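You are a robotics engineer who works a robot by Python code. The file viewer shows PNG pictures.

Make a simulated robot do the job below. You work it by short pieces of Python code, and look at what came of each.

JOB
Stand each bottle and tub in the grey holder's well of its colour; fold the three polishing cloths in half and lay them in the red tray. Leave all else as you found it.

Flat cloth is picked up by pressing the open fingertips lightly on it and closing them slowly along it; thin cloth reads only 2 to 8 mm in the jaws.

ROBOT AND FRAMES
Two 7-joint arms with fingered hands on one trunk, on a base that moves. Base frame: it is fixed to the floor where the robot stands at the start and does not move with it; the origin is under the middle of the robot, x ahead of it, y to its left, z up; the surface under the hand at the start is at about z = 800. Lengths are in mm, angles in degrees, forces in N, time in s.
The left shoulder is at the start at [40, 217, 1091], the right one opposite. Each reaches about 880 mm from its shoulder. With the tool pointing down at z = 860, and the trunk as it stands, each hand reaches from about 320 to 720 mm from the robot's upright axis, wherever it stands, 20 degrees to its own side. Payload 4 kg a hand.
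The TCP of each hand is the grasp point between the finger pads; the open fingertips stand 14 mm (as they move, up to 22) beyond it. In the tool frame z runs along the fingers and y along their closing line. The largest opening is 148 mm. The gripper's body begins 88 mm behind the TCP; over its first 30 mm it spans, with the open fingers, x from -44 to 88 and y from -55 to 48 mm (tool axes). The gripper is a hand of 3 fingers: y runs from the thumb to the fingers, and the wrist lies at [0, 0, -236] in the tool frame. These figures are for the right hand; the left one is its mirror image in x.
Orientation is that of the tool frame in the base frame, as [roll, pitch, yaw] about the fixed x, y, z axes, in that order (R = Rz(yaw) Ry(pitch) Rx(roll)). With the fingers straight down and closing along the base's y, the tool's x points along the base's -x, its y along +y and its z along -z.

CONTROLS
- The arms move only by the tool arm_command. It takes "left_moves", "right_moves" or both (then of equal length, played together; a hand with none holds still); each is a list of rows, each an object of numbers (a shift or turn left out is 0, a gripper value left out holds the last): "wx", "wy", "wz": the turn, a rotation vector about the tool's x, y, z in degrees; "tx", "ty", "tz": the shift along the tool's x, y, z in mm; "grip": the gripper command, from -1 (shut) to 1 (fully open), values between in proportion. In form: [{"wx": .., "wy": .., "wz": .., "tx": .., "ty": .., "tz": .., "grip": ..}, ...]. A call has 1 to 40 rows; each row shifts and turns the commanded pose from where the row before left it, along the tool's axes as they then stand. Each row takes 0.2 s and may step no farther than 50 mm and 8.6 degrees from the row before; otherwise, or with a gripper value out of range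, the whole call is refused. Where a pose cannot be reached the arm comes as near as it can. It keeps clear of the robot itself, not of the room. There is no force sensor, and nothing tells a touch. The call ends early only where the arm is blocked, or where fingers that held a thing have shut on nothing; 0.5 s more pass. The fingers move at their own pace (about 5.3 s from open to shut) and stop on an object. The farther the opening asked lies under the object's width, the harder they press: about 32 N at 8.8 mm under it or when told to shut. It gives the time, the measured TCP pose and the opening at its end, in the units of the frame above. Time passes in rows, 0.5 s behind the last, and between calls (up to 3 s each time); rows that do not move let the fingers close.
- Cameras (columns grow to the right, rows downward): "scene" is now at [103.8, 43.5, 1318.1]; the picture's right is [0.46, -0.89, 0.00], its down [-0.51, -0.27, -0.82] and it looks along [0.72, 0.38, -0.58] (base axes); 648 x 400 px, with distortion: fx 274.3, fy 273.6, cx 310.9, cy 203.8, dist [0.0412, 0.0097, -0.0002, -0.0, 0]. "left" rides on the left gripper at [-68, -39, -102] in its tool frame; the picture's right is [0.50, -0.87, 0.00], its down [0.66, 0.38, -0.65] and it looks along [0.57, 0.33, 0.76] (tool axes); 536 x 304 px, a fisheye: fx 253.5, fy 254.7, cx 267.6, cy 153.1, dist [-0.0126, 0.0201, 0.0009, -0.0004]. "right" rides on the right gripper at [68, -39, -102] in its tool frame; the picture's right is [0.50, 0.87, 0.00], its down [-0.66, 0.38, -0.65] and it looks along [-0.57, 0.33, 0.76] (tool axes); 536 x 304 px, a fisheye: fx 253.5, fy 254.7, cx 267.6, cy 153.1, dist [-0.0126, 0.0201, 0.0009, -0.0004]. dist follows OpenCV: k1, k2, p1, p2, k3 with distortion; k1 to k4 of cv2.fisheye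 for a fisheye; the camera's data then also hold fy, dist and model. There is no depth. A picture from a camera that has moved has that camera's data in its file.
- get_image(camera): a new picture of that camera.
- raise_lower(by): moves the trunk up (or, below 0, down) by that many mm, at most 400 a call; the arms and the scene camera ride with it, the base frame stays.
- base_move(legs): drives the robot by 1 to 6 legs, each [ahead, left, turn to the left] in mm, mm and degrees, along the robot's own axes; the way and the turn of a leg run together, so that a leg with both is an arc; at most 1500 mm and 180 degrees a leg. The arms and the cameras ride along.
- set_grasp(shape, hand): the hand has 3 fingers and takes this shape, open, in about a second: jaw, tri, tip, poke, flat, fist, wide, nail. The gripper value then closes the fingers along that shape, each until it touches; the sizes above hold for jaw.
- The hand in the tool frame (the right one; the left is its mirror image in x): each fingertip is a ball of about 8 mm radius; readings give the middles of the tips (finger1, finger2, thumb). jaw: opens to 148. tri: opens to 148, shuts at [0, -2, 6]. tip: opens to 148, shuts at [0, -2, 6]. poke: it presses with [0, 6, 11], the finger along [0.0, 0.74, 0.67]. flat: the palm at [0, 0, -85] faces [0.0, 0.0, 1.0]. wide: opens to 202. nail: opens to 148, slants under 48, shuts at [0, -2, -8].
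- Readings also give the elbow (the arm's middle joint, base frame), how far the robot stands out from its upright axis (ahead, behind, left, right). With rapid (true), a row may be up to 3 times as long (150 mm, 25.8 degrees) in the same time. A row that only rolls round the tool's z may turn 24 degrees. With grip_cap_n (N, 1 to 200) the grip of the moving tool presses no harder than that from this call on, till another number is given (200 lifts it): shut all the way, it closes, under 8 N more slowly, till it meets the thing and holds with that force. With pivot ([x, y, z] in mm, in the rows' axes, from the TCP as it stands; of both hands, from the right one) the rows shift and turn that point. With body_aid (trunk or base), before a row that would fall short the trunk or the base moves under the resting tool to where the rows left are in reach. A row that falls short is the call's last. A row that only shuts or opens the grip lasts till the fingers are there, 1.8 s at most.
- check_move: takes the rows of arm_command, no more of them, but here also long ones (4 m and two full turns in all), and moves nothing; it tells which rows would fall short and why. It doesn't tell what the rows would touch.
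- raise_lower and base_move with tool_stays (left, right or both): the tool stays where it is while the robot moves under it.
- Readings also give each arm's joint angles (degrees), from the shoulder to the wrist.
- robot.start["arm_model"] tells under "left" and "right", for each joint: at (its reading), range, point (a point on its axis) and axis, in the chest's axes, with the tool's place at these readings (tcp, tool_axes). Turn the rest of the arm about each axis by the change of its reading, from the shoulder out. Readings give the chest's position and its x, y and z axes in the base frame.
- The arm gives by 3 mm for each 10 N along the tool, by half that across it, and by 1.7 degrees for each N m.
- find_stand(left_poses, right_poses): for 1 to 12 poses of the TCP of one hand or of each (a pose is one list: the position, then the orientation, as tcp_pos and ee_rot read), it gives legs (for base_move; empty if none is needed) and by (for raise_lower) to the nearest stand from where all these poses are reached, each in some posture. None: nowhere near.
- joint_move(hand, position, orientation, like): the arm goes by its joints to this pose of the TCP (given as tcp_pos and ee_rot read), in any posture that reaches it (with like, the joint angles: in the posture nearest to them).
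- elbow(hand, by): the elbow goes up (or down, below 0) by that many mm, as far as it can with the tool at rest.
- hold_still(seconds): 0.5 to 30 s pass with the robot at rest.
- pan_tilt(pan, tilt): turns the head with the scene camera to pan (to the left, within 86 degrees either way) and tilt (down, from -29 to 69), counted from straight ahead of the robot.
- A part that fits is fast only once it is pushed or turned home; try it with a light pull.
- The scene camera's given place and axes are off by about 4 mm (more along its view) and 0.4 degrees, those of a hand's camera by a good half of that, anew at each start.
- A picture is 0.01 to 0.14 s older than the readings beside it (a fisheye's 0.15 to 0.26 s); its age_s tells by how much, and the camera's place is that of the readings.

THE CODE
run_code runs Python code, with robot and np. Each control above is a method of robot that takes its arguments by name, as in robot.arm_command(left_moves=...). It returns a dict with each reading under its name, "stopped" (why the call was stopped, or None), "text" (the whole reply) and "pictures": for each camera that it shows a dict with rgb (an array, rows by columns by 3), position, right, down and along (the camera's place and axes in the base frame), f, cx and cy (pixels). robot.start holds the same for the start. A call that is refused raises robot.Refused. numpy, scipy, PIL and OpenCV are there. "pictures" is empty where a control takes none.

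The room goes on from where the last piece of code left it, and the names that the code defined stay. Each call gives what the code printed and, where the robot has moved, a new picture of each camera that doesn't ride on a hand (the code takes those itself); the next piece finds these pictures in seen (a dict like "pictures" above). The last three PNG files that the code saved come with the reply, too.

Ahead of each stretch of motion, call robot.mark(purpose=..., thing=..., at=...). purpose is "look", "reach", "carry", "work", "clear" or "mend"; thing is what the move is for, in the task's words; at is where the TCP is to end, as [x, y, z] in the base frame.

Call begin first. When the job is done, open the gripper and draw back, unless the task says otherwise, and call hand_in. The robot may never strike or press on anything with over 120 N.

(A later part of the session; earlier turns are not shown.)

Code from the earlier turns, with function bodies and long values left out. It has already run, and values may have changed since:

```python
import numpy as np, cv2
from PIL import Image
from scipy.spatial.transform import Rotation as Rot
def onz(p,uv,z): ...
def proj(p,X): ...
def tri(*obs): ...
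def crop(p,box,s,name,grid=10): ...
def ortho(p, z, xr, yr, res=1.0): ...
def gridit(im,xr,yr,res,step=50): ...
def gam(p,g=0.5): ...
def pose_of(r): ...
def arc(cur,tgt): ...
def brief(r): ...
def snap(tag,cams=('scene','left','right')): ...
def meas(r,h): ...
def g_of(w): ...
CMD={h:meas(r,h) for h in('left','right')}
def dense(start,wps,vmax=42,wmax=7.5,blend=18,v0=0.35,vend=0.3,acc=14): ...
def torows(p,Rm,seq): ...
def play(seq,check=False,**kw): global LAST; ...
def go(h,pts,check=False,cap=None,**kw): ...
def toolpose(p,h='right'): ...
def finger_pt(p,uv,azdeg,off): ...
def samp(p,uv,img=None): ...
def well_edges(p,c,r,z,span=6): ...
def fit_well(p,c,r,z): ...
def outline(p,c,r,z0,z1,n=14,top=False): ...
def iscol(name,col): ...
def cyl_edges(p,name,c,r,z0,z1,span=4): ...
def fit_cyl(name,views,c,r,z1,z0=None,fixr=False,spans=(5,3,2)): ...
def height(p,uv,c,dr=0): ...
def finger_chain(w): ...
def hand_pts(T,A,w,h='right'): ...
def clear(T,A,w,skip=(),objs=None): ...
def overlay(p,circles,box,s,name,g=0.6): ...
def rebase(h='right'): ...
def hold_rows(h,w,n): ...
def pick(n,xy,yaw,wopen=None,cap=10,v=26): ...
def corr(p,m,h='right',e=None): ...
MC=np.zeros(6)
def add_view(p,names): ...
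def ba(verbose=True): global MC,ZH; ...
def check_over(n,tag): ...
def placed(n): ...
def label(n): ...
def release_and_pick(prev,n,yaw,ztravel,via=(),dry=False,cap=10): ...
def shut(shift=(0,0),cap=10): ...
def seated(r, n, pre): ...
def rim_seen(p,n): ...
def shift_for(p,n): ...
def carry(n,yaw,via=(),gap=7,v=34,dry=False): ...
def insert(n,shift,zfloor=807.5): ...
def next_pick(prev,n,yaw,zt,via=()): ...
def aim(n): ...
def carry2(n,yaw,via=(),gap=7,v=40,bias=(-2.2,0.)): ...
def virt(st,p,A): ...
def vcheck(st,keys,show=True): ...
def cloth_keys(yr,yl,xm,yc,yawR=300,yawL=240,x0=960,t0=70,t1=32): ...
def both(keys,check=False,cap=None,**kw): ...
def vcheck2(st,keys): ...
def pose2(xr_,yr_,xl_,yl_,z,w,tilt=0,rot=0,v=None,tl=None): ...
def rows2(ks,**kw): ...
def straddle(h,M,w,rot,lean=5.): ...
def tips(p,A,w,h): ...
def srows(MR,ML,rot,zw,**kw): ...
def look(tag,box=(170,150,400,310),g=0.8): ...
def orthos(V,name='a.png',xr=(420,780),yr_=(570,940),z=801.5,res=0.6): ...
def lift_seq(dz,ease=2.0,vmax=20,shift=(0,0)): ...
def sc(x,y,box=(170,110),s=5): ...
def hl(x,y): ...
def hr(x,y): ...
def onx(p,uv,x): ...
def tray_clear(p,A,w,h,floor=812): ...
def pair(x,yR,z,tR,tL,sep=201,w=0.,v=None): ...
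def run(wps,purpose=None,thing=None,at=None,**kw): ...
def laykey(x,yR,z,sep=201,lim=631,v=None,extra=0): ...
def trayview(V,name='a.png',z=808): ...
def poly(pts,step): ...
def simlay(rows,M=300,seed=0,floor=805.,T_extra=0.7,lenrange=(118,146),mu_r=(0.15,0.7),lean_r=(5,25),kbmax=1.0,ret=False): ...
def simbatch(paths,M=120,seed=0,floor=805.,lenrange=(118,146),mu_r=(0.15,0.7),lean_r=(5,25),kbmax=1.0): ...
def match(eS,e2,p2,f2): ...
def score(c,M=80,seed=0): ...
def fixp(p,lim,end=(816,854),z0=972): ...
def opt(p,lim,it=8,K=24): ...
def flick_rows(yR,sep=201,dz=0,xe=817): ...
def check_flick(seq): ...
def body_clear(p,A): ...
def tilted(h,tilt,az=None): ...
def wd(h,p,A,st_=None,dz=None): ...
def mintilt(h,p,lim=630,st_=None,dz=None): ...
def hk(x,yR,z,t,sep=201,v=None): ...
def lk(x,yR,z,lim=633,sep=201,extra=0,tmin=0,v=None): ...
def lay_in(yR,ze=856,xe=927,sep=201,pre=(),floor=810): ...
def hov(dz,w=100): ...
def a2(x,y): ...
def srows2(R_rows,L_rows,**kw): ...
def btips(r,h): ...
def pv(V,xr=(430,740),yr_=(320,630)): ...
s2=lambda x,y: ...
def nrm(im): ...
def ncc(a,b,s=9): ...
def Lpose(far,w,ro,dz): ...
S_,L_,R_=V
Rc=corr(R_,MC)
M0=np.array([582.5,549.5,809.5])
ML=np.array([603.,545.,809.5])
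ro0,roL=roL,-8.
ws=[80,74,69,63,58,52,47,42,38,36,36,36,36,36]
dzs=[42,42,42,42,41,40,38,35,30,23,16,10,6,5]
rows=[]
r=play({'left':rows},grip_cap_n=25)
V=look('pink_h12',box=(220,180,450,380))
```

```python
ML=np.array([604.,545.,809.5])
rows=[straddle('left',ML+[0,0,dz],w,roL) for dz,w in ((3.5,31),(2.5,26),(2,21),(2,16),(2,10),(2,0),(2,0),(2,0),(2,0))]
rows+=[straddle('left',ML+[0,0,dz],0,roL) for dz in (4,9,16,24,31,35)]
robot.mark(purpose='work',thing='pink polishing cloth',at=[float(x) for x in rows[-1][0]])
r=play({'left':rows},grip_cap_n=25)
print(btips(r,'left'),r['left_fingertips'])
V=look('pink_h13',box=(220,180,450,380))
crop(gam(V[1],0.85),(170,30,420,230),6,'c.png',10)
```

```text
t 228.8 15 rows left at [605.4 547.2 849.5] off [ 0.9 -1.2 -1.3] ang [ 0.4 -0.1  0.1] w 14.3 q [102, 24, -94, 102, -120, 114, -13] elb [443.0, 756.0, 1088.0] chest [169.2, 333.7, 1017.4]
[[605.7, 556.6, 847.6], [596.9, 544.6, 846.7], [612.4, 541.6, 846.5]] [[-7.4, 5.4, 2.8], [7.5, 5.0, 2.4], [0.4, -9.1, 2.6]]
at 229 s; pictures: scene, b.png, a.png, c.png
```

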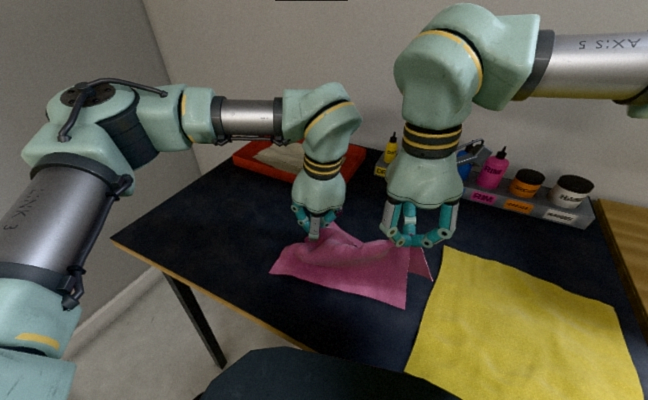

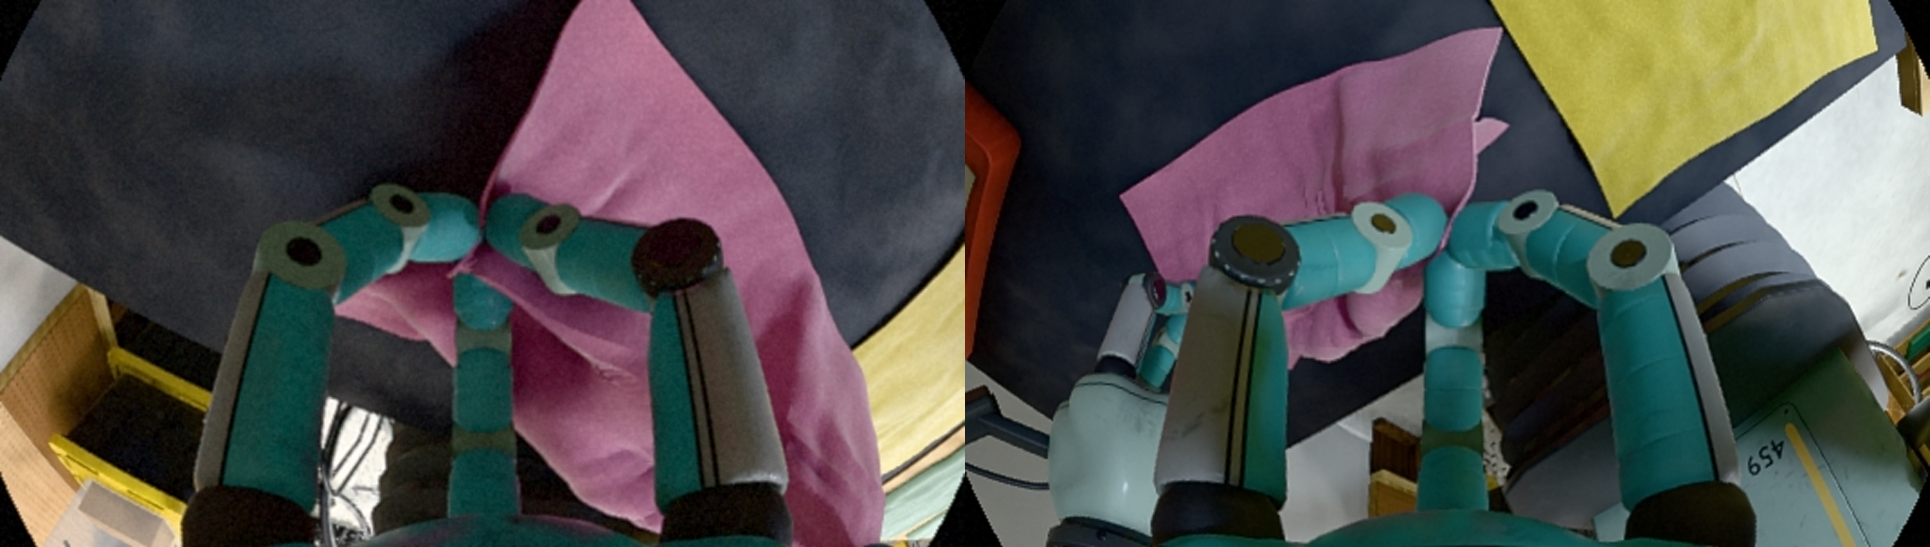

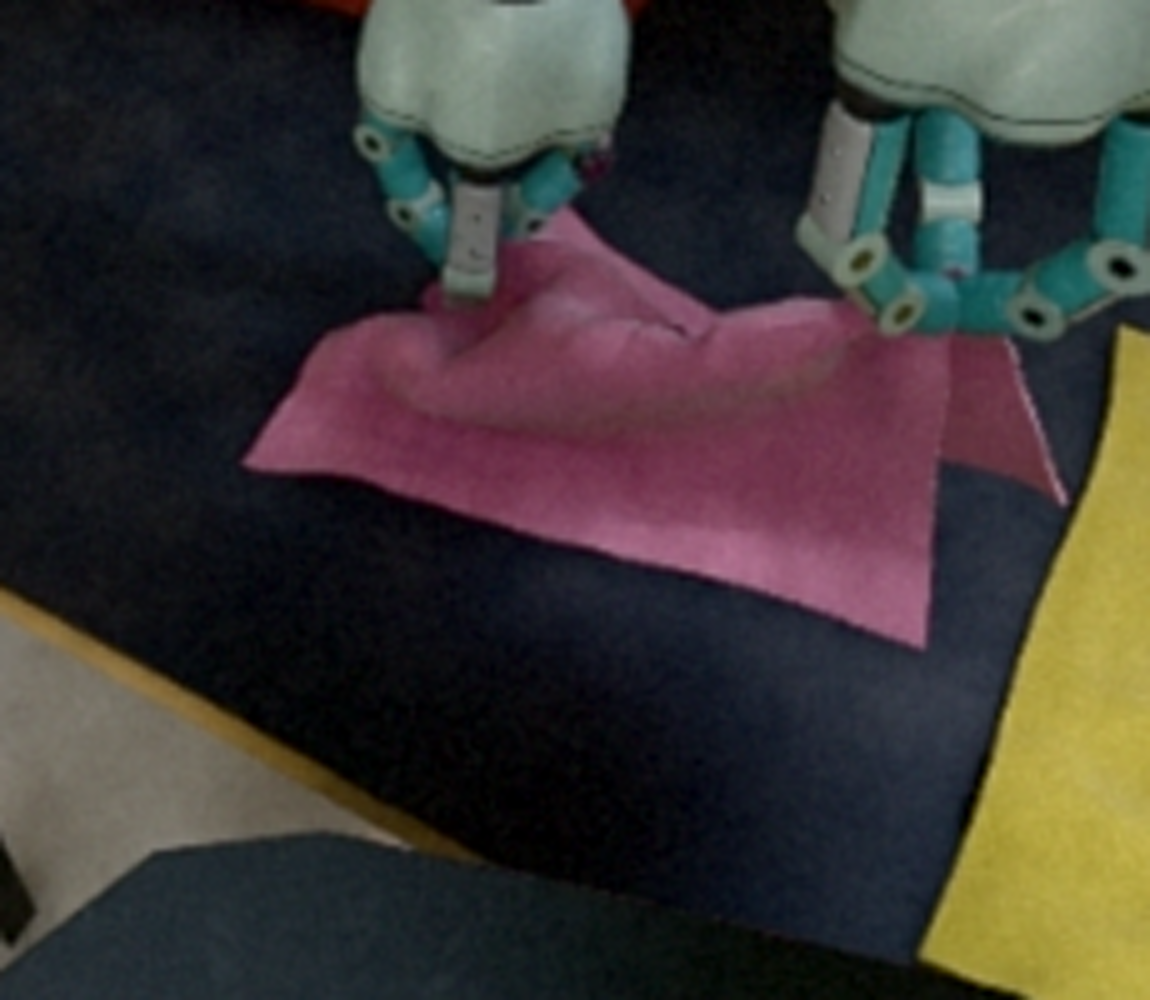

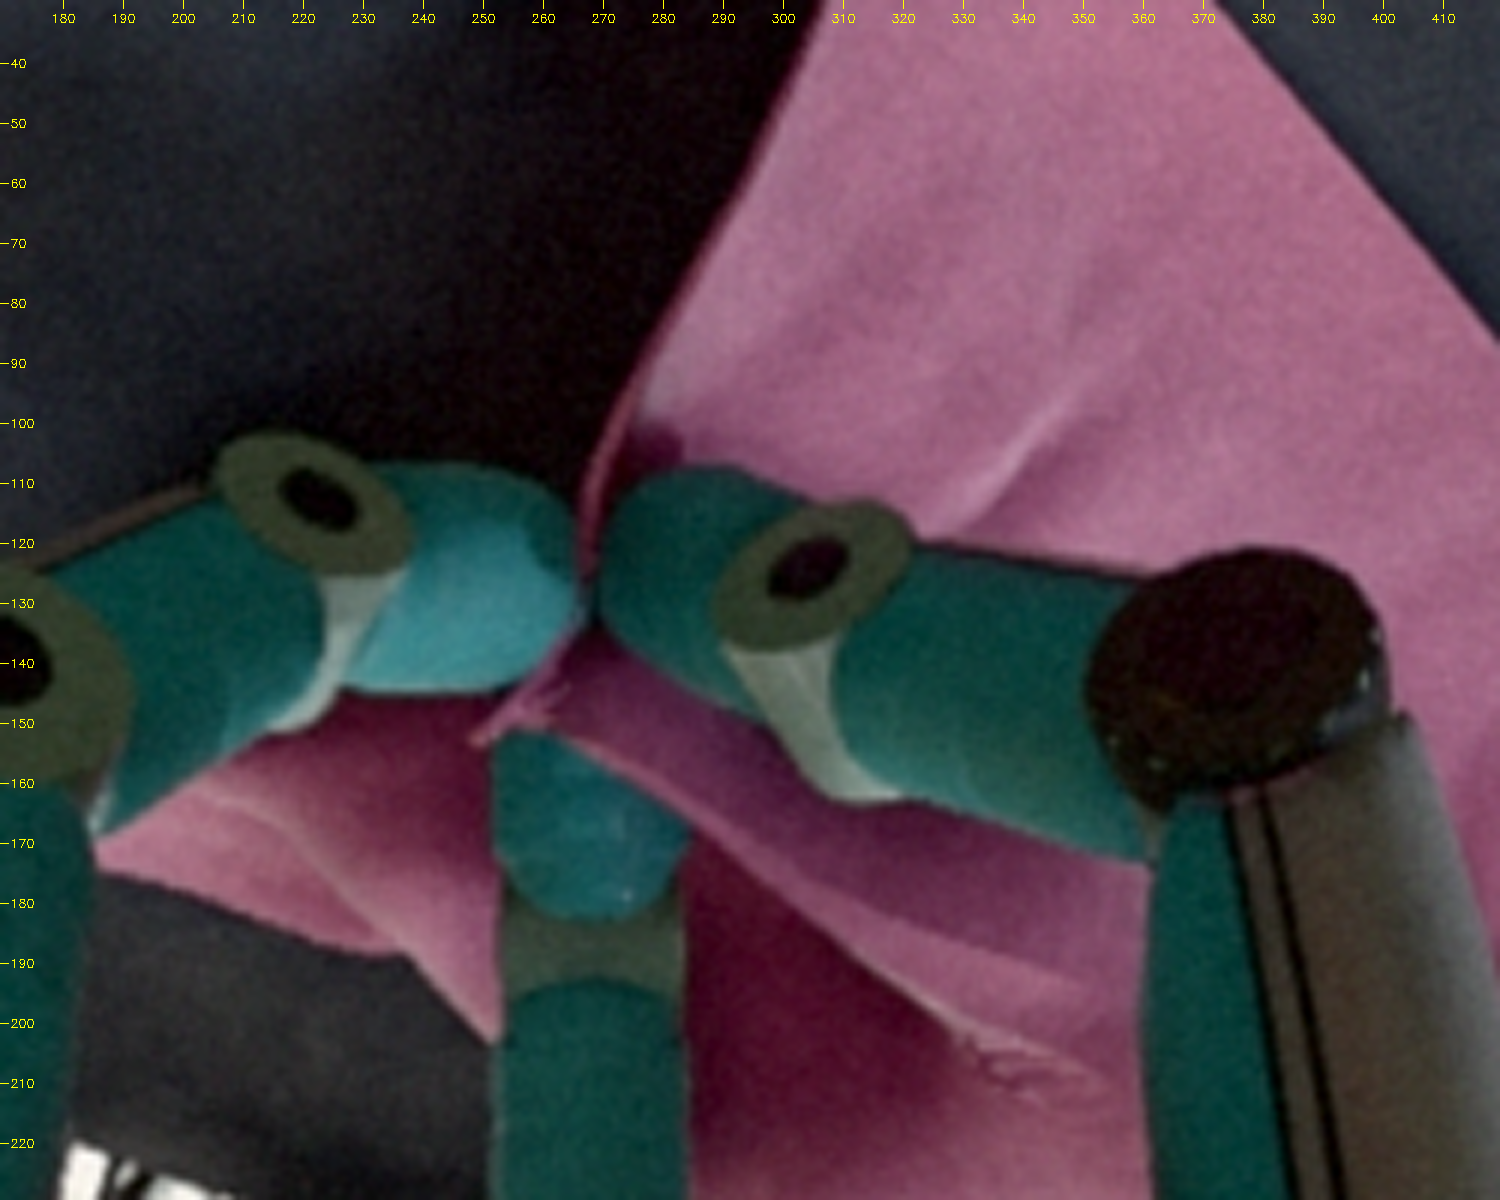

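```python
wps=[{'right':(np.array([590.,376,945]),tilted('right',5),0.),'left':(np.array([606.,580,925]),Rot.from_euler('z',-4,degrees=True).as_matrix()@tilted('left',5),0.)},
     pair(615,392,982,16,14,222)]
seq=dense({h:(*CMD[h],0.) for h in('right','left')},wps,vmax=20,wmax=4,blend=10,acc=4)
print([round(float(np.linalg.norm(a[0]-b[0]))) for a,b in zip(seq['right'],seq['left'])])
c=play(seq,check=True)
if 'every row is in reach' in c['text']:
    robot.mark(purpose='work',thing='pink polishing cloth',at=[615.,392.,982.])
    r=play(seq)
    V=look('pink_hang',box=(200,110,460,330))
```

```text
[193, 194, 195, 197, 202, 206, 210, 214, 217, 219, 221, 222]
12 rows; every row is in reach
left fingertips at the last pose, as now bent (base frame): [[616.0, 623.0, 979.0], [609.0, 610.0, 977.0], [624.0, 609.0, 979.0]]
right fingertips at the last pose, as now bent (base frame): [[615.0, 386.0, 981.0], [610.0, 394.0, 980.0], [625.0, 397.0, 982.0]]
t 231.8 12 rows right at [615.3 391.8 982.5] off [ 0.3 -0.2  0.5] ang [-0. -0.  0.] w 17.1 q [120, 25, -91, 110, -109, 108, 36] elb [581.0, 90.0, 1189.0] chest [168.9, 333.9, 1017.4]
t 231.8 12 rows left at [615.9 612.9 981.1] off [ 0.9 -1.1 -0.9] ang [ 0.4  0.  -0.3] w 14.0 q [118, 32, -93, 103, -121, 118, -15] elb [383.0, 788.0, 1168.0] chest [168.9, 333.9, 1017.4]
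at 232 s; pictures: scene, b.png, a.png
```

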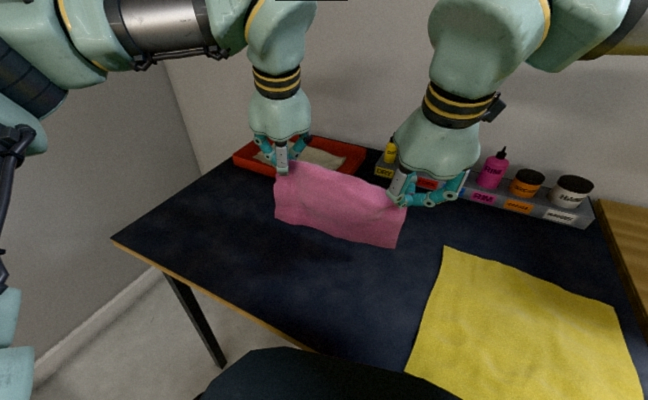

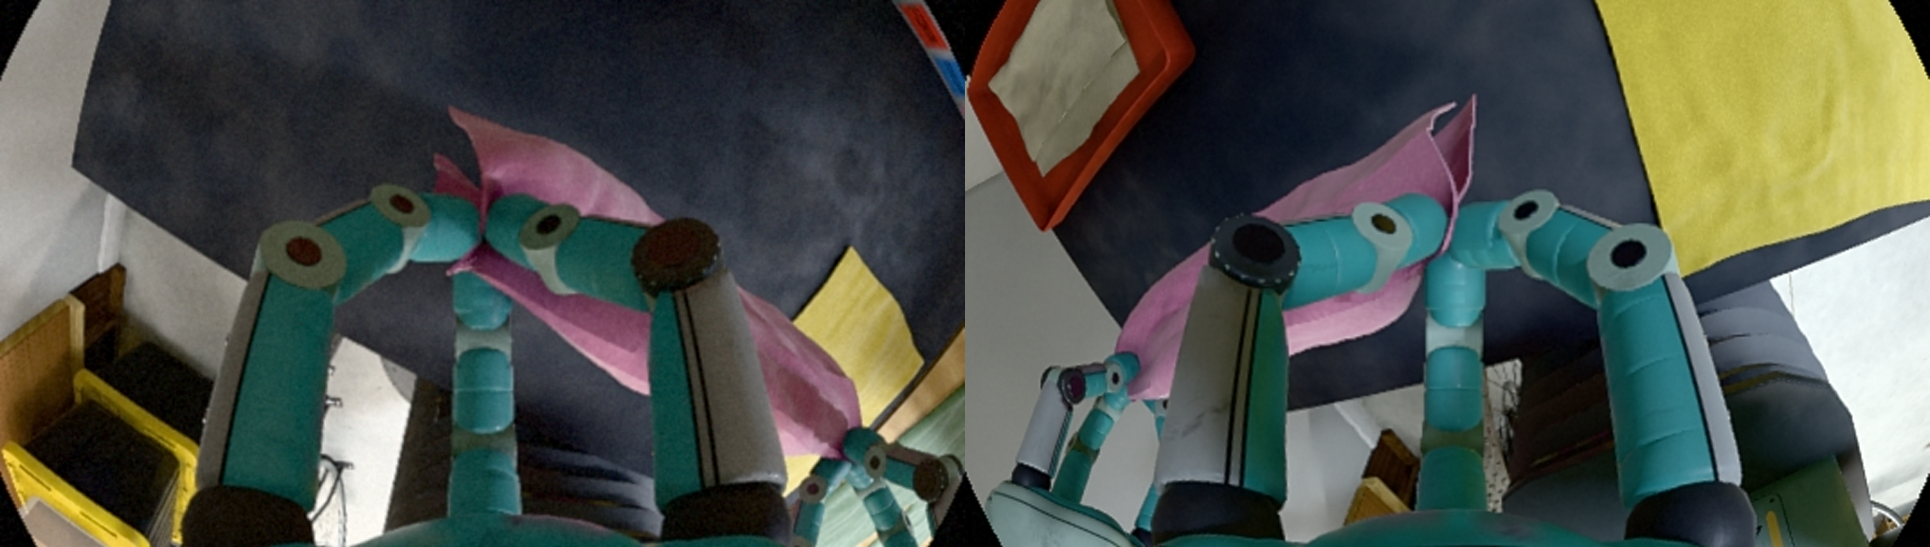

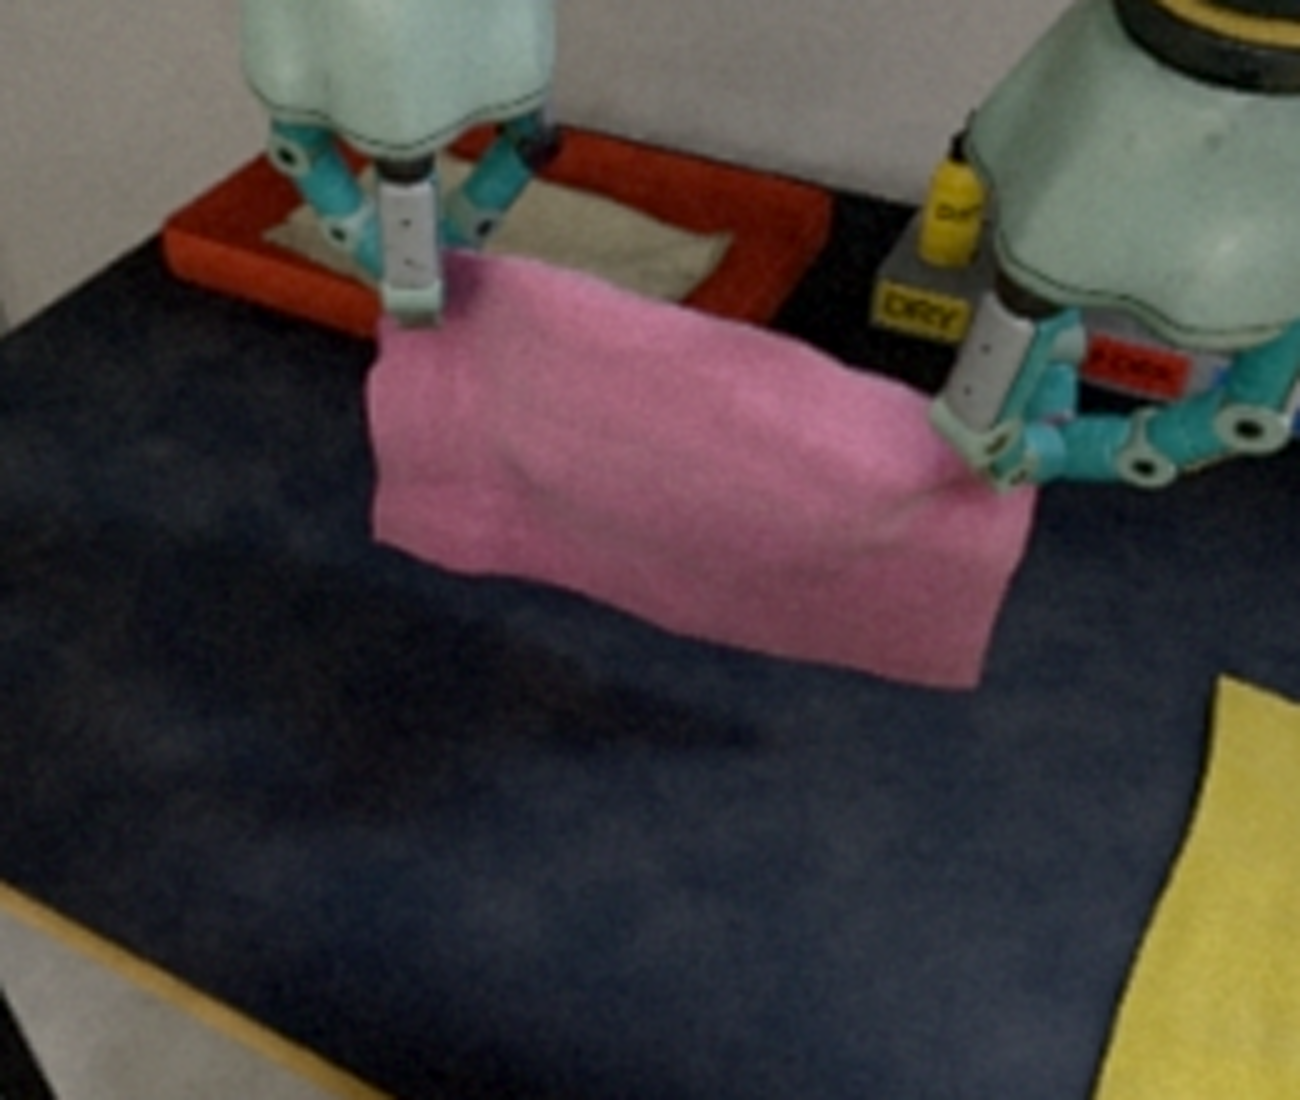

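```python
S_,L_,R_=V;Rc=corr(R_,MC)
s3=lambda x,y: sc(x,y,(200,110),5)
print('nl',tri((L_,hl(435,155)),(S_,s3(375,540))))
print('nr',tri((Rc,hr(1475,95)),(S_,s3(975,688))))
for nm,p,uv in (('fl',L_,hl(450,108)),('fr',Rc,hr(1455,103))):
    print(nm,[onz(p,uv,z).round(0).tolist() for z in (850,865,880)])
im=np.hstack([gridit(ortho(gam(p,0.7),808,(760,1010),(560,920),0.4),(760,1010),(560,920),0.4,25) for p in (Rc,S_)]);Image.fromarray(im).save('a.png')
crop(gam(R_,0.75),(0,0,140,140),8,'b.png',10)
```

```text
nl (array([604.6, 639.9, 842.6]), [[0.9, -0.0], [-0.4, -0.0]])
nr (array([639.2, 395.1, 842.6]), [[-0.2, 0.1], [0.1, 0.1]])
fl [[633.0, 646.0, 850.0], [634.0, 645.0, 865.0], [636.0, 645.0, 880.0]]
fr [[641.0, 405.0, 850.0], [642.0, 401.0, 865.0], [643.0, 397.0, 880.0]]
at 232 s; pictures: a.png, b.png
```

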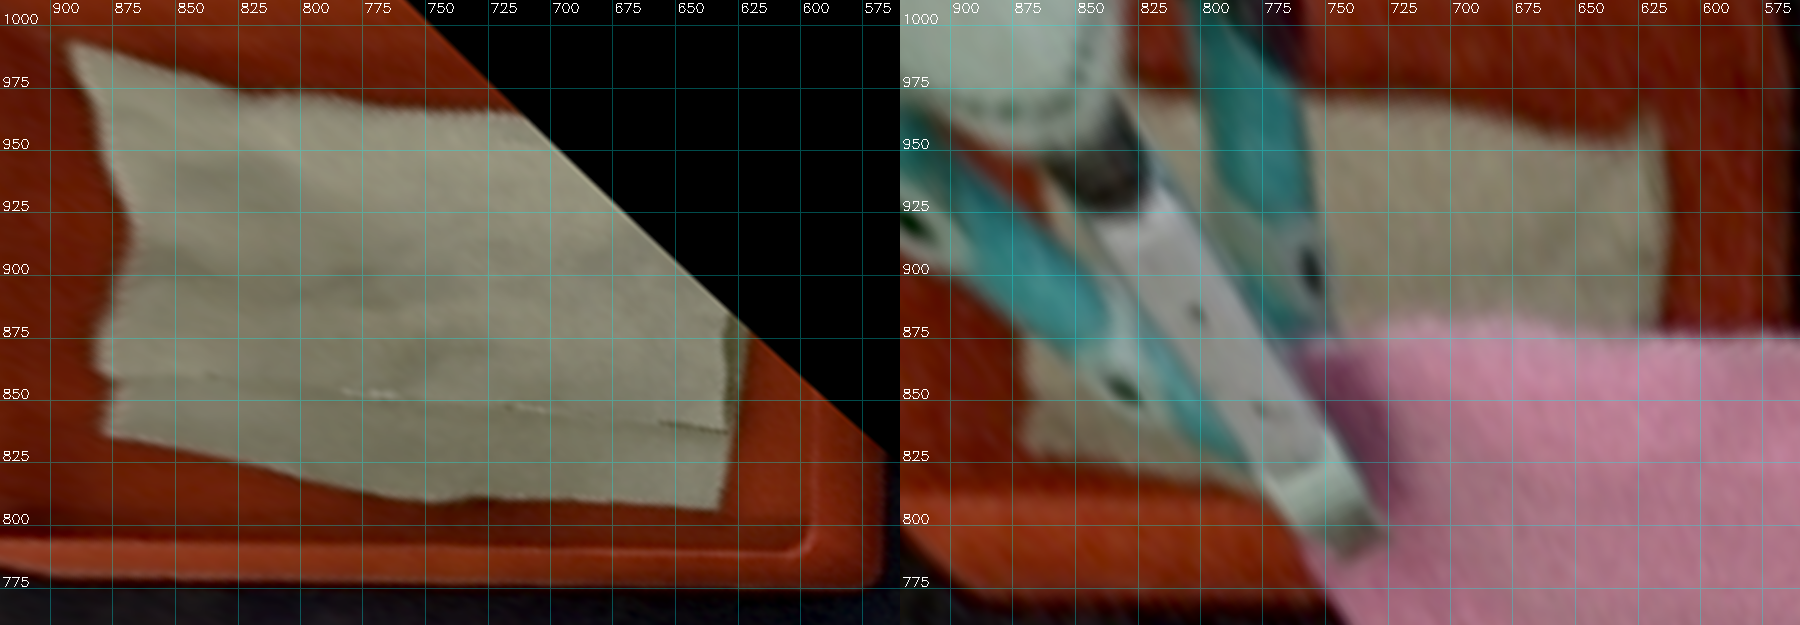

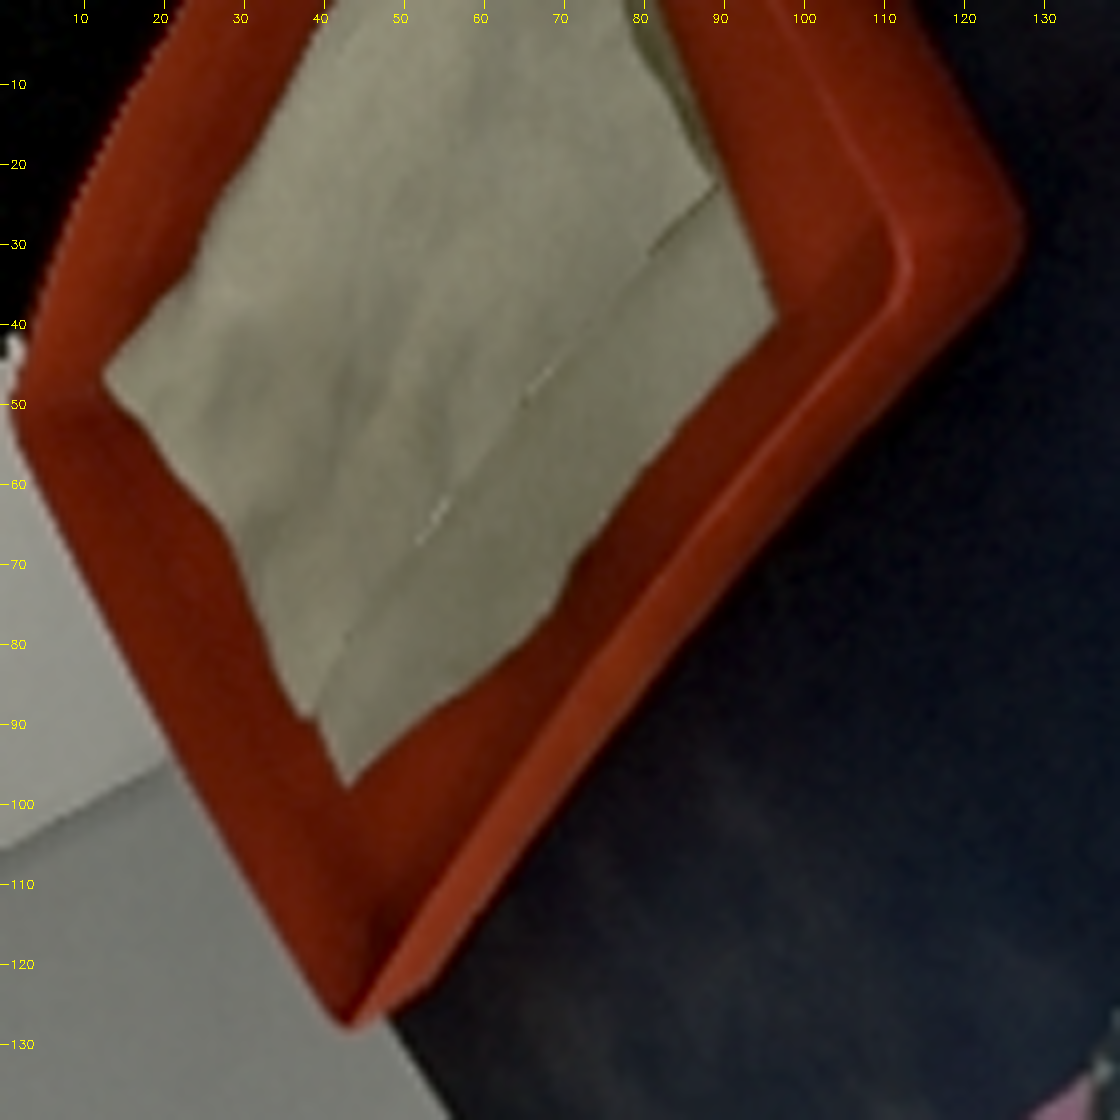

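```python
sep=222;yR=625
def lay2(yR,ze,xe,sep,pre,floor):
    wps=list(pre)+[lk(790,yR,919,sep=sep,tmin=30,v=20),lk(860,yR,897,sep=sep,tmin=43,extra=2,v=20),lk(xe-22,yR,ze+12,sep=sep,extra=1,v=14),lk(xe,yR,ze,635,sep=sep,v=10)]
    seq=dense({h:(*CMD[h],0.) for h in('right','left')},wps,vmax=26,wmax=5,blend=9,acc=4)
    print('clear',[min(tray_clear(p,A,12,h,floor) for p,A,_ in seq[h]) for h in seq],'reach',[int(max(wd(h,p,A) for p,A,_ in seq[h])) for h in seq],'bottles',min(clear(p,A,w) for p,A,w in seq['right']));return seq
pre=[hk(655,yR-25,975,20,sep),hk(690,yR,955,24,sep,v=20)]
seq=lay2(yR,862,928,sep,pre+[hk(742,yR,928,26,sep,v=18)],815)
for i in range(len(seq['right'])): 
    print(i,seq['right'][i][0].round(),[round(np.degrees(np.arccos(-seq[h][i][1][2,2]))) for h in('right','left')])
c=play(seq,check=True)
```

```text
clear [9.2, 10.3] reach [633, 634] bottles (32, 'yellow')
0 [616. 398. 982.] [14, 16]
1 [618. 408. 981.] [14, 16]
2 [621. 421. 981.] [15, 16]
3 [624. 439. 980.] [15, 16]
4 [628. 461. 980.] [15, 17]
5 [633. 486. 979.] [16, 17]
6 [638. 511. 978.] [16, 17]
7 [643. 537. 977.] [17, 18]
8 [648. 562. 976.] [17, 18]
9 [652. 585. 975.] [18, 18]
10 [660. 602. 972.] [19, 19]
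11 [674. 613. 964.] [20, 21]
12 [688. 622. 956.] [22, 22]
13 [704. 625. 948.] [23, 23]
14 [720. 625. 940.] [23, 24]
15 [736. 625. 932.] [24, 24]
16 [753. 625. 926.] [25, 25]
17 [773. 625. 922.] [27, 27]
18 [792. 625. 918.] [29, 29]
19 [811. 625. 912.] [33, 32]
20 [830. 625. 906.] [36, 35]
21 [847. 625. 901.] [39, 39]
22 [861. 625. 896.] [42, 41]
23 [872. 625. 891.] [45, 44]
24 [883. 625. 886.] [47, 46]
25 [893. 625. 880.] [49, 49]
26 [902. 625. 876.] [51, 52]
27 [909. 625. 872.] [53, 54]
28 [916. 625. 869.] [55, 55]
29 [921. 625. 866.] [56, 57]
30 [926. 625. 863.] [57, 59]
31 [928. 625. 862.] [57, 59]
32 rows; every row is in reach
left fingertips at the last pose, as now bent (base frame): [[930.0, 856.0, 863.0], [927.0, 845.0, 854.0], [937.0, 841.0, 866.0]]
right fingertips at the last pose, as now bent (base frame): [[930.0, 620.0, 859.0], [924.0, 628.0, 859.0], [935.0, 628.0, 869.0]]
at 233 s; pictures: scene
```

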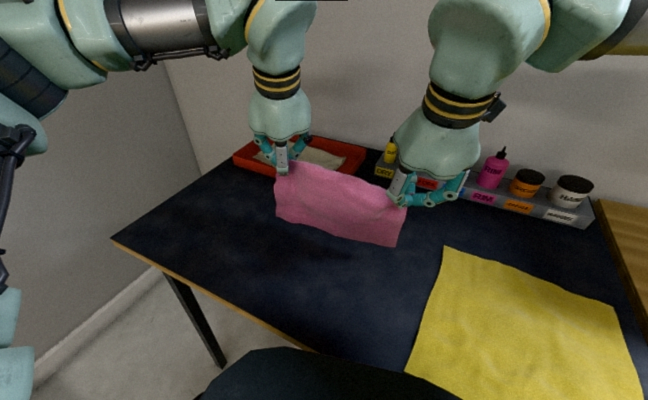

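```python
robot.mark(purpose='carry',thing='pink polishing cloth',at=[928.,625.,862.])
r=play(seq)
V=look('pink_laid',box=(190,90,420,250))
trayview(V,'c.png',z=811)
```

```text
t 240.5 32 rows right at [927.9 625.  862.5] off [-0.1  0.   0.5] ang [-0.3  0.  -0.3] w 16.4 q [89, -5, -94, 40, -135, 43, 38] elb [593.0, 285.0, 1009.0] chest [170.0, 335.2, 1017.4]
t 240.5 32 rows left at [928.6 846.4 862.7] off [ 0.6 -0.6  0.7] ang [ 0.4 -0.   0.1] w 14.0 q [86, 22, -86, 38, -139, 42, -21] elb [456.0, 747.0, 997.0] chest [170.0, 335.2, 1017.4]
at 241 s; pictures: scene, b.png, a.png, c.png
```

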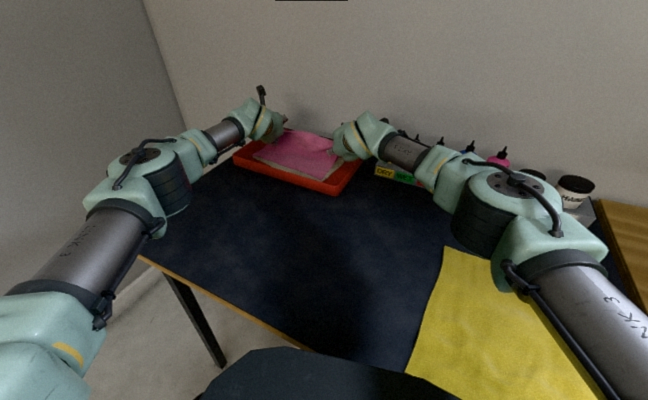

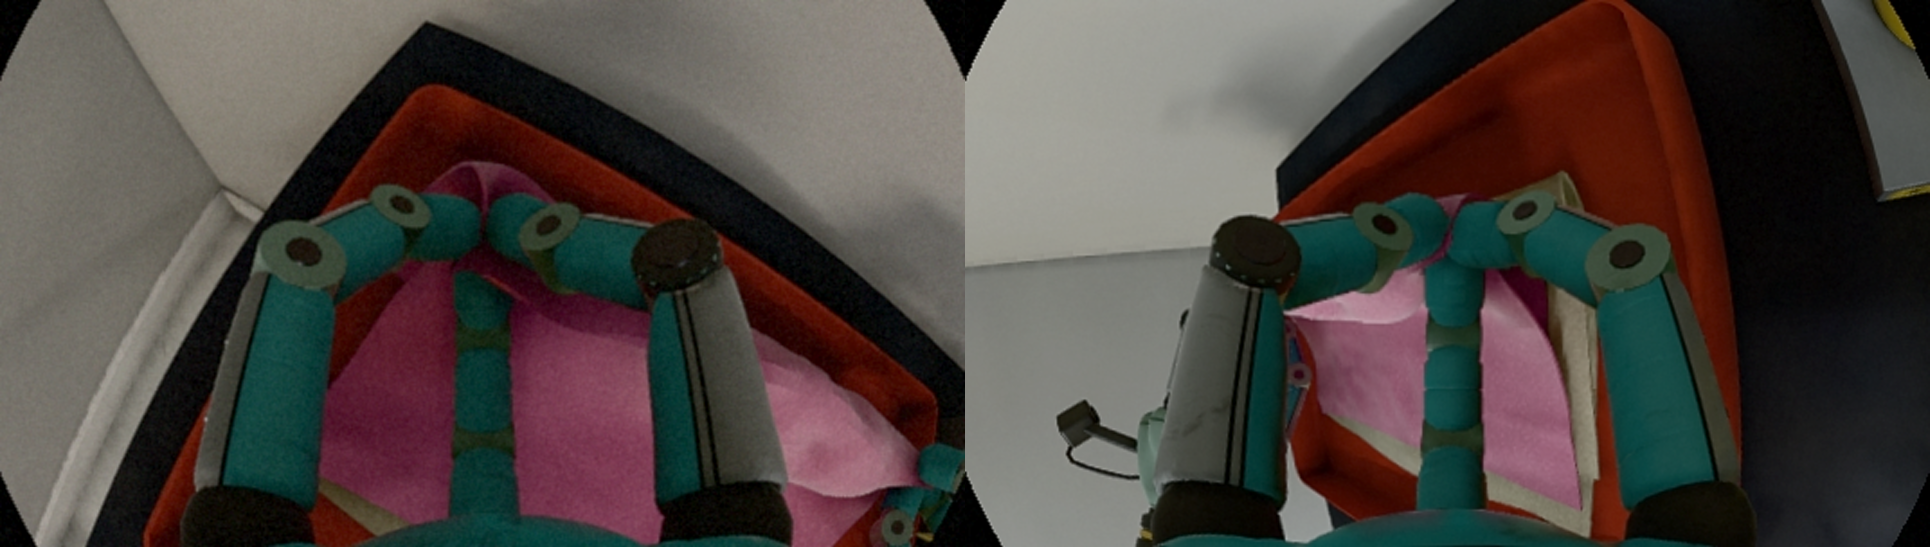

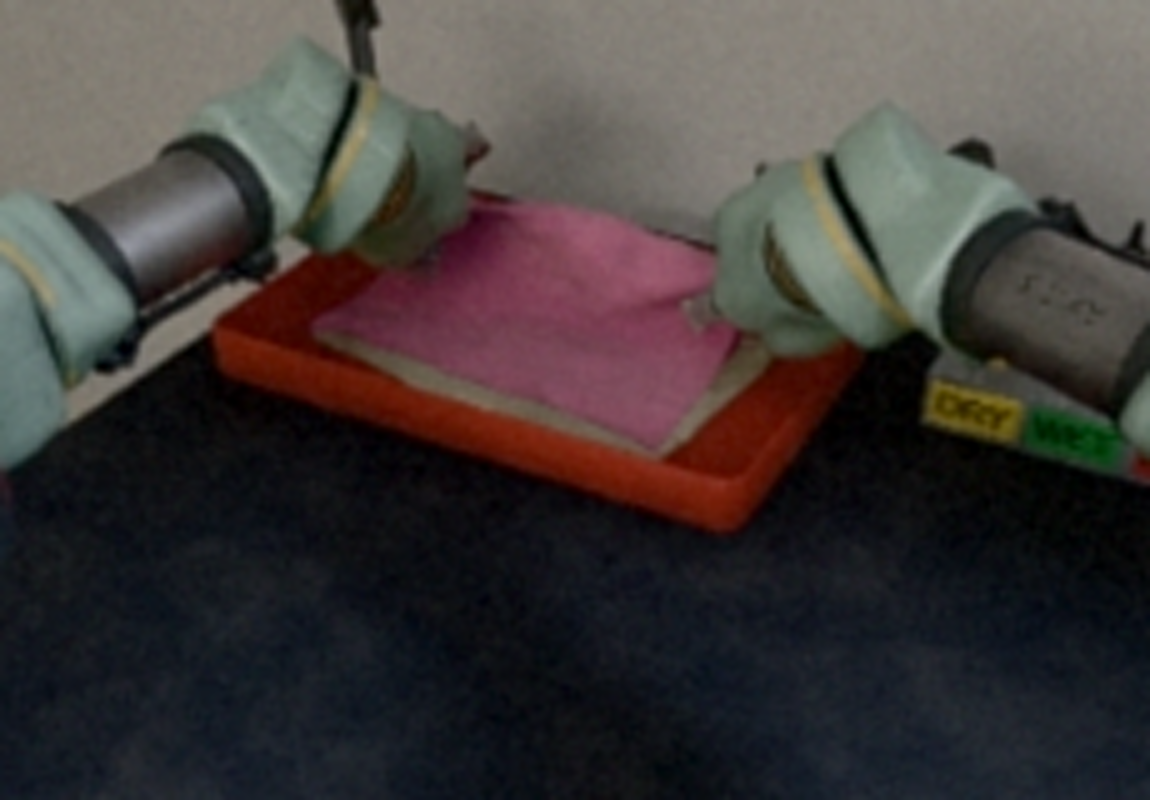

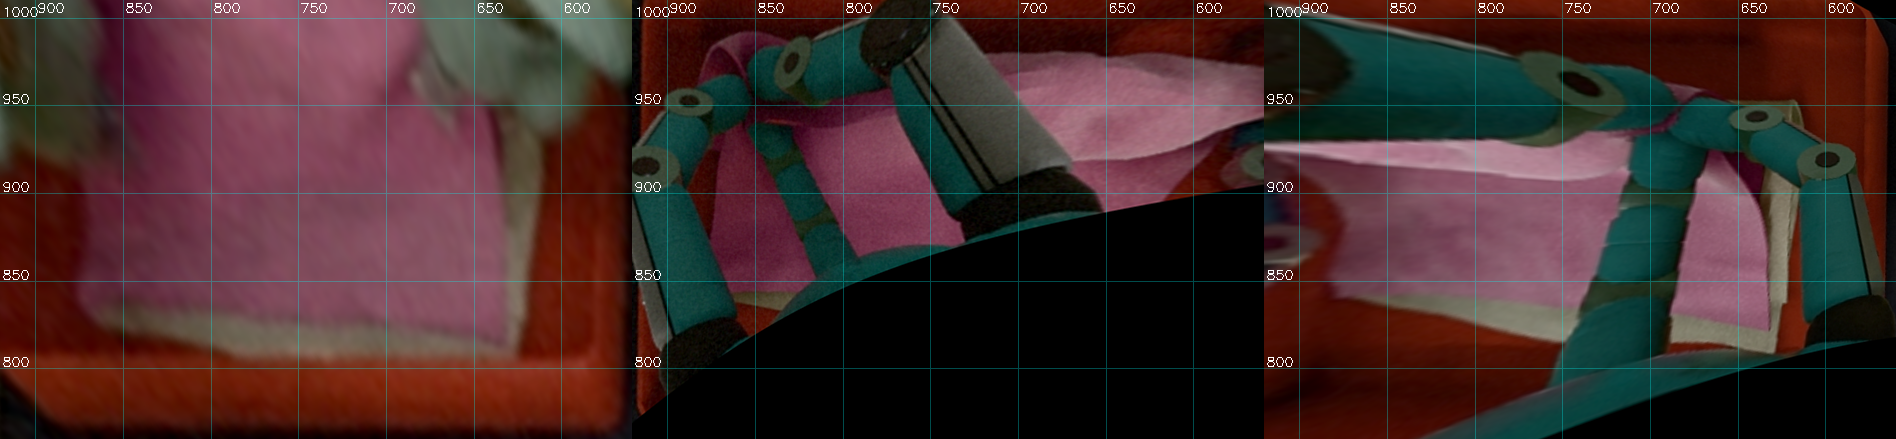

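```python
S_,L_,R_=V
crop(gam(L_,0.6),(170,60,400,304),5,'a.png',10)
crop(gam(R_,0.6),(170,70,380,304),5,'b.png',10)
crop(gam(L_,0.65),(390,160,536,304),7,'c.png',10)
```

```text
at 241 s; pictures: a.png, b.png, c.png
```

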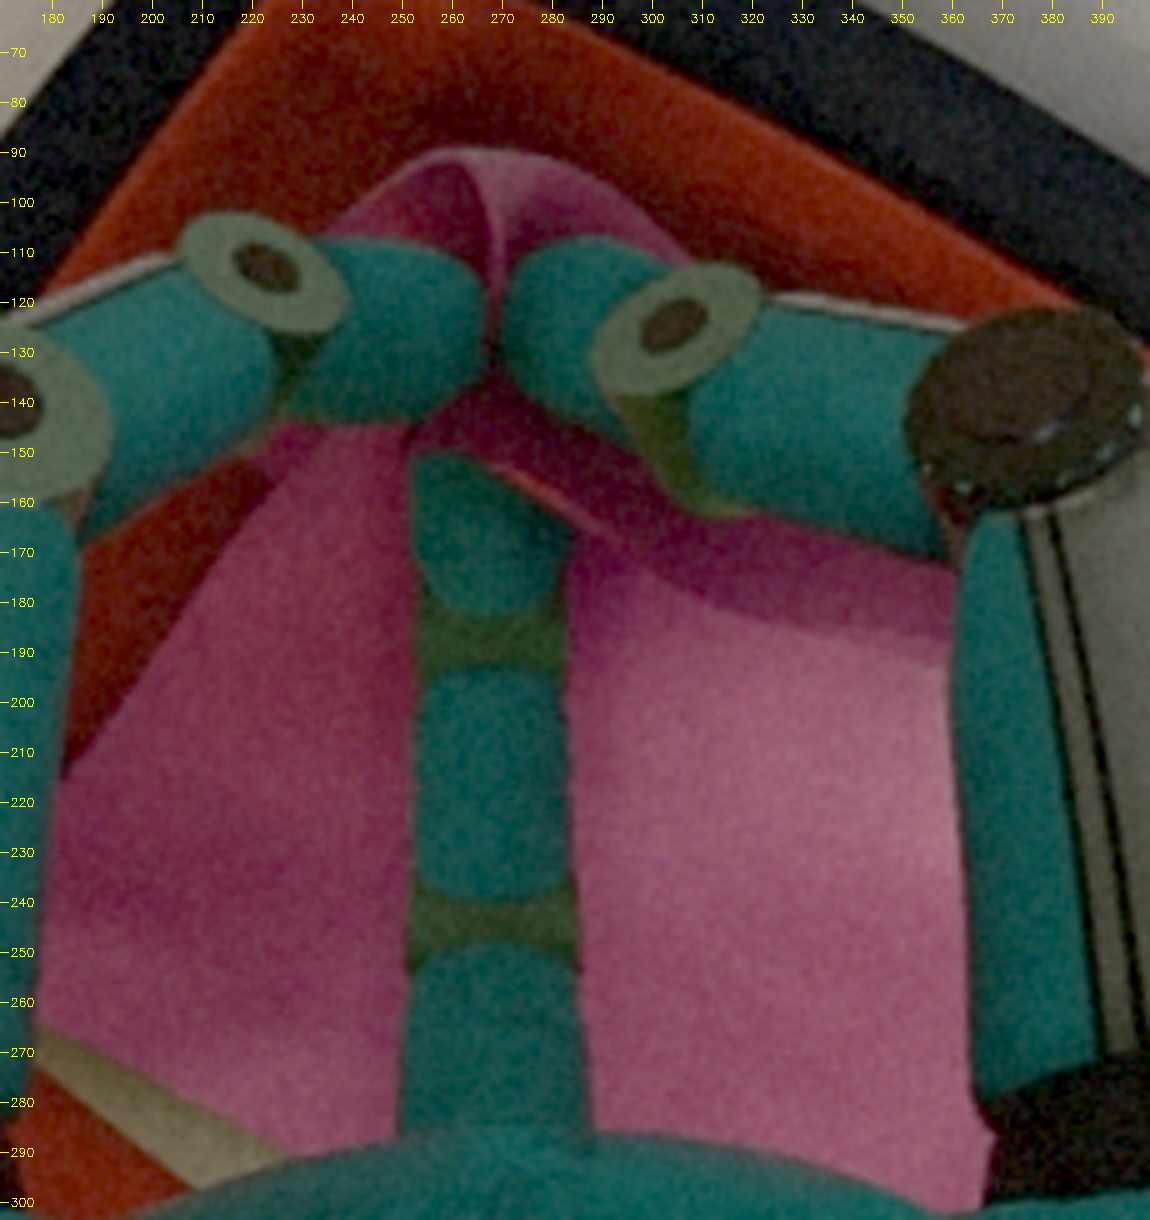

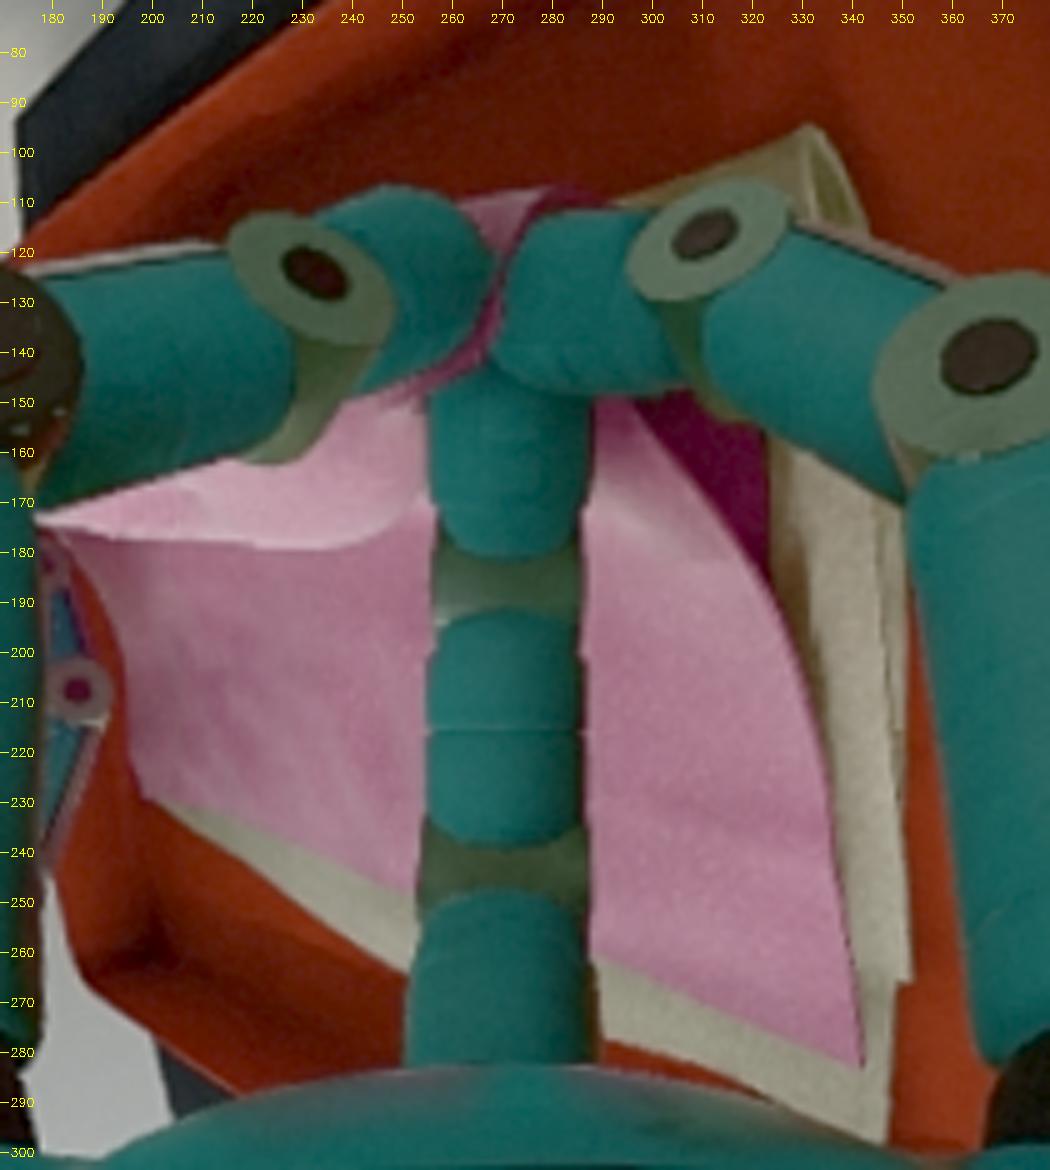

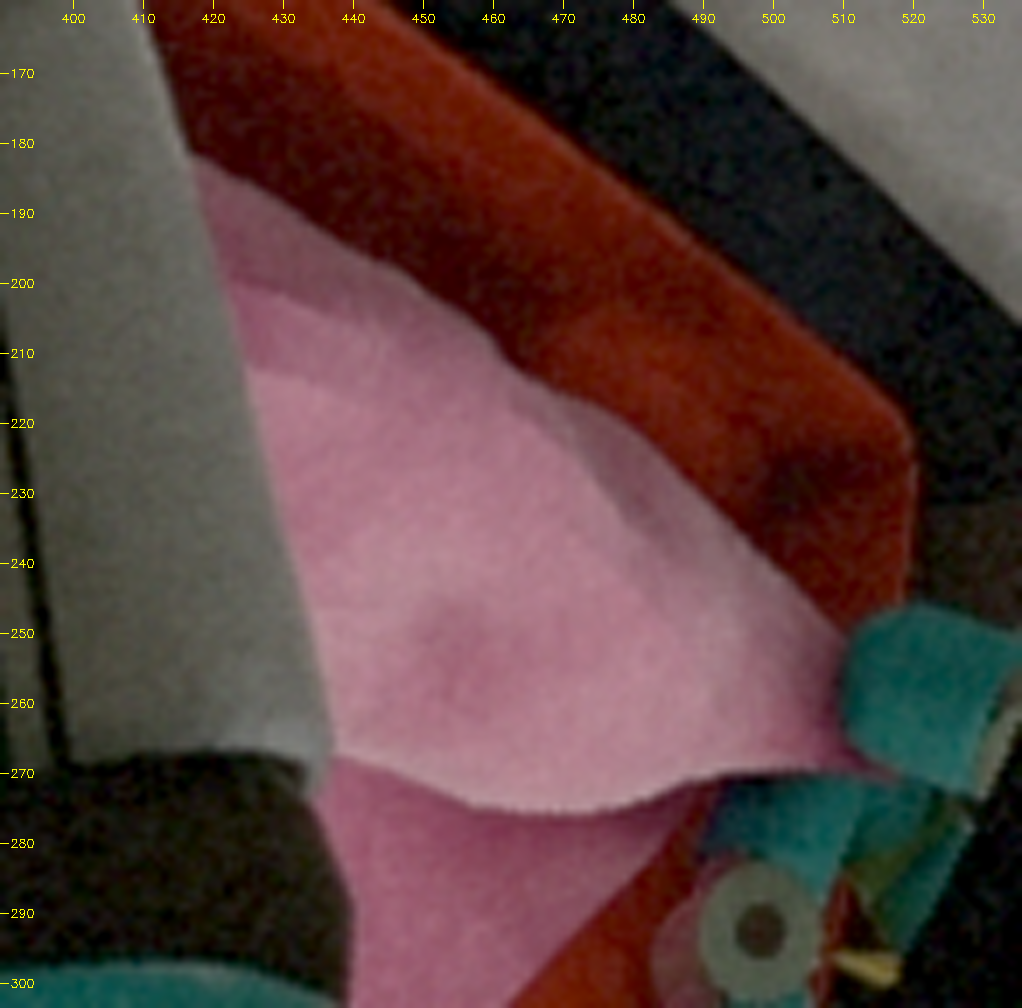

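```python
robot.mark(purpose='clear',thing='pink polishing cloth',at=[929.,625.,864.])
seq={h:[(CMD[h][0]+[dx,0,dz],CMD[h][1],w) for dx,dz,w in ((0,0,20),(0.5,0.5,26),(1,1,31),(1,1.5,36),(1,2,38),(1,2,38))] for h in('right','left')}
print([min(tray_clear(p,A,w,h,815) for p,A,w in seq[h]) for h in seq])
r=play(seq)
V=look('pink_rel',box=(190,90,420,250),g=0.7)
trayview(V,'c.png',z=811)
```

```text
[5.7, 7.6]
t 242.9 6 rows right at [929.6 624.3 864.4] off [ 0.6 -0.7  0.4] ang [-0.3  0.  -0.3] w 36.8 q [89, -5, -93, 39, -135, 43, 37] elb [593.0, 286.0, 1009.0] chest [170.0, 335.1, 1017.4]
t 242.9 6 rows left at [930.6 845.5 864.7] off [ 1.6 -1.5  0.7] ang [ 0.4 -0.   0. ] w 38.8 q [86, 21, -86, 38, -139, 42, -22] elb [458.1, 744.0, 998.0] chest [170.0, 335.1, 1017.4]
at 243 s; pictures: scene, b.png, a.png, c.png
```

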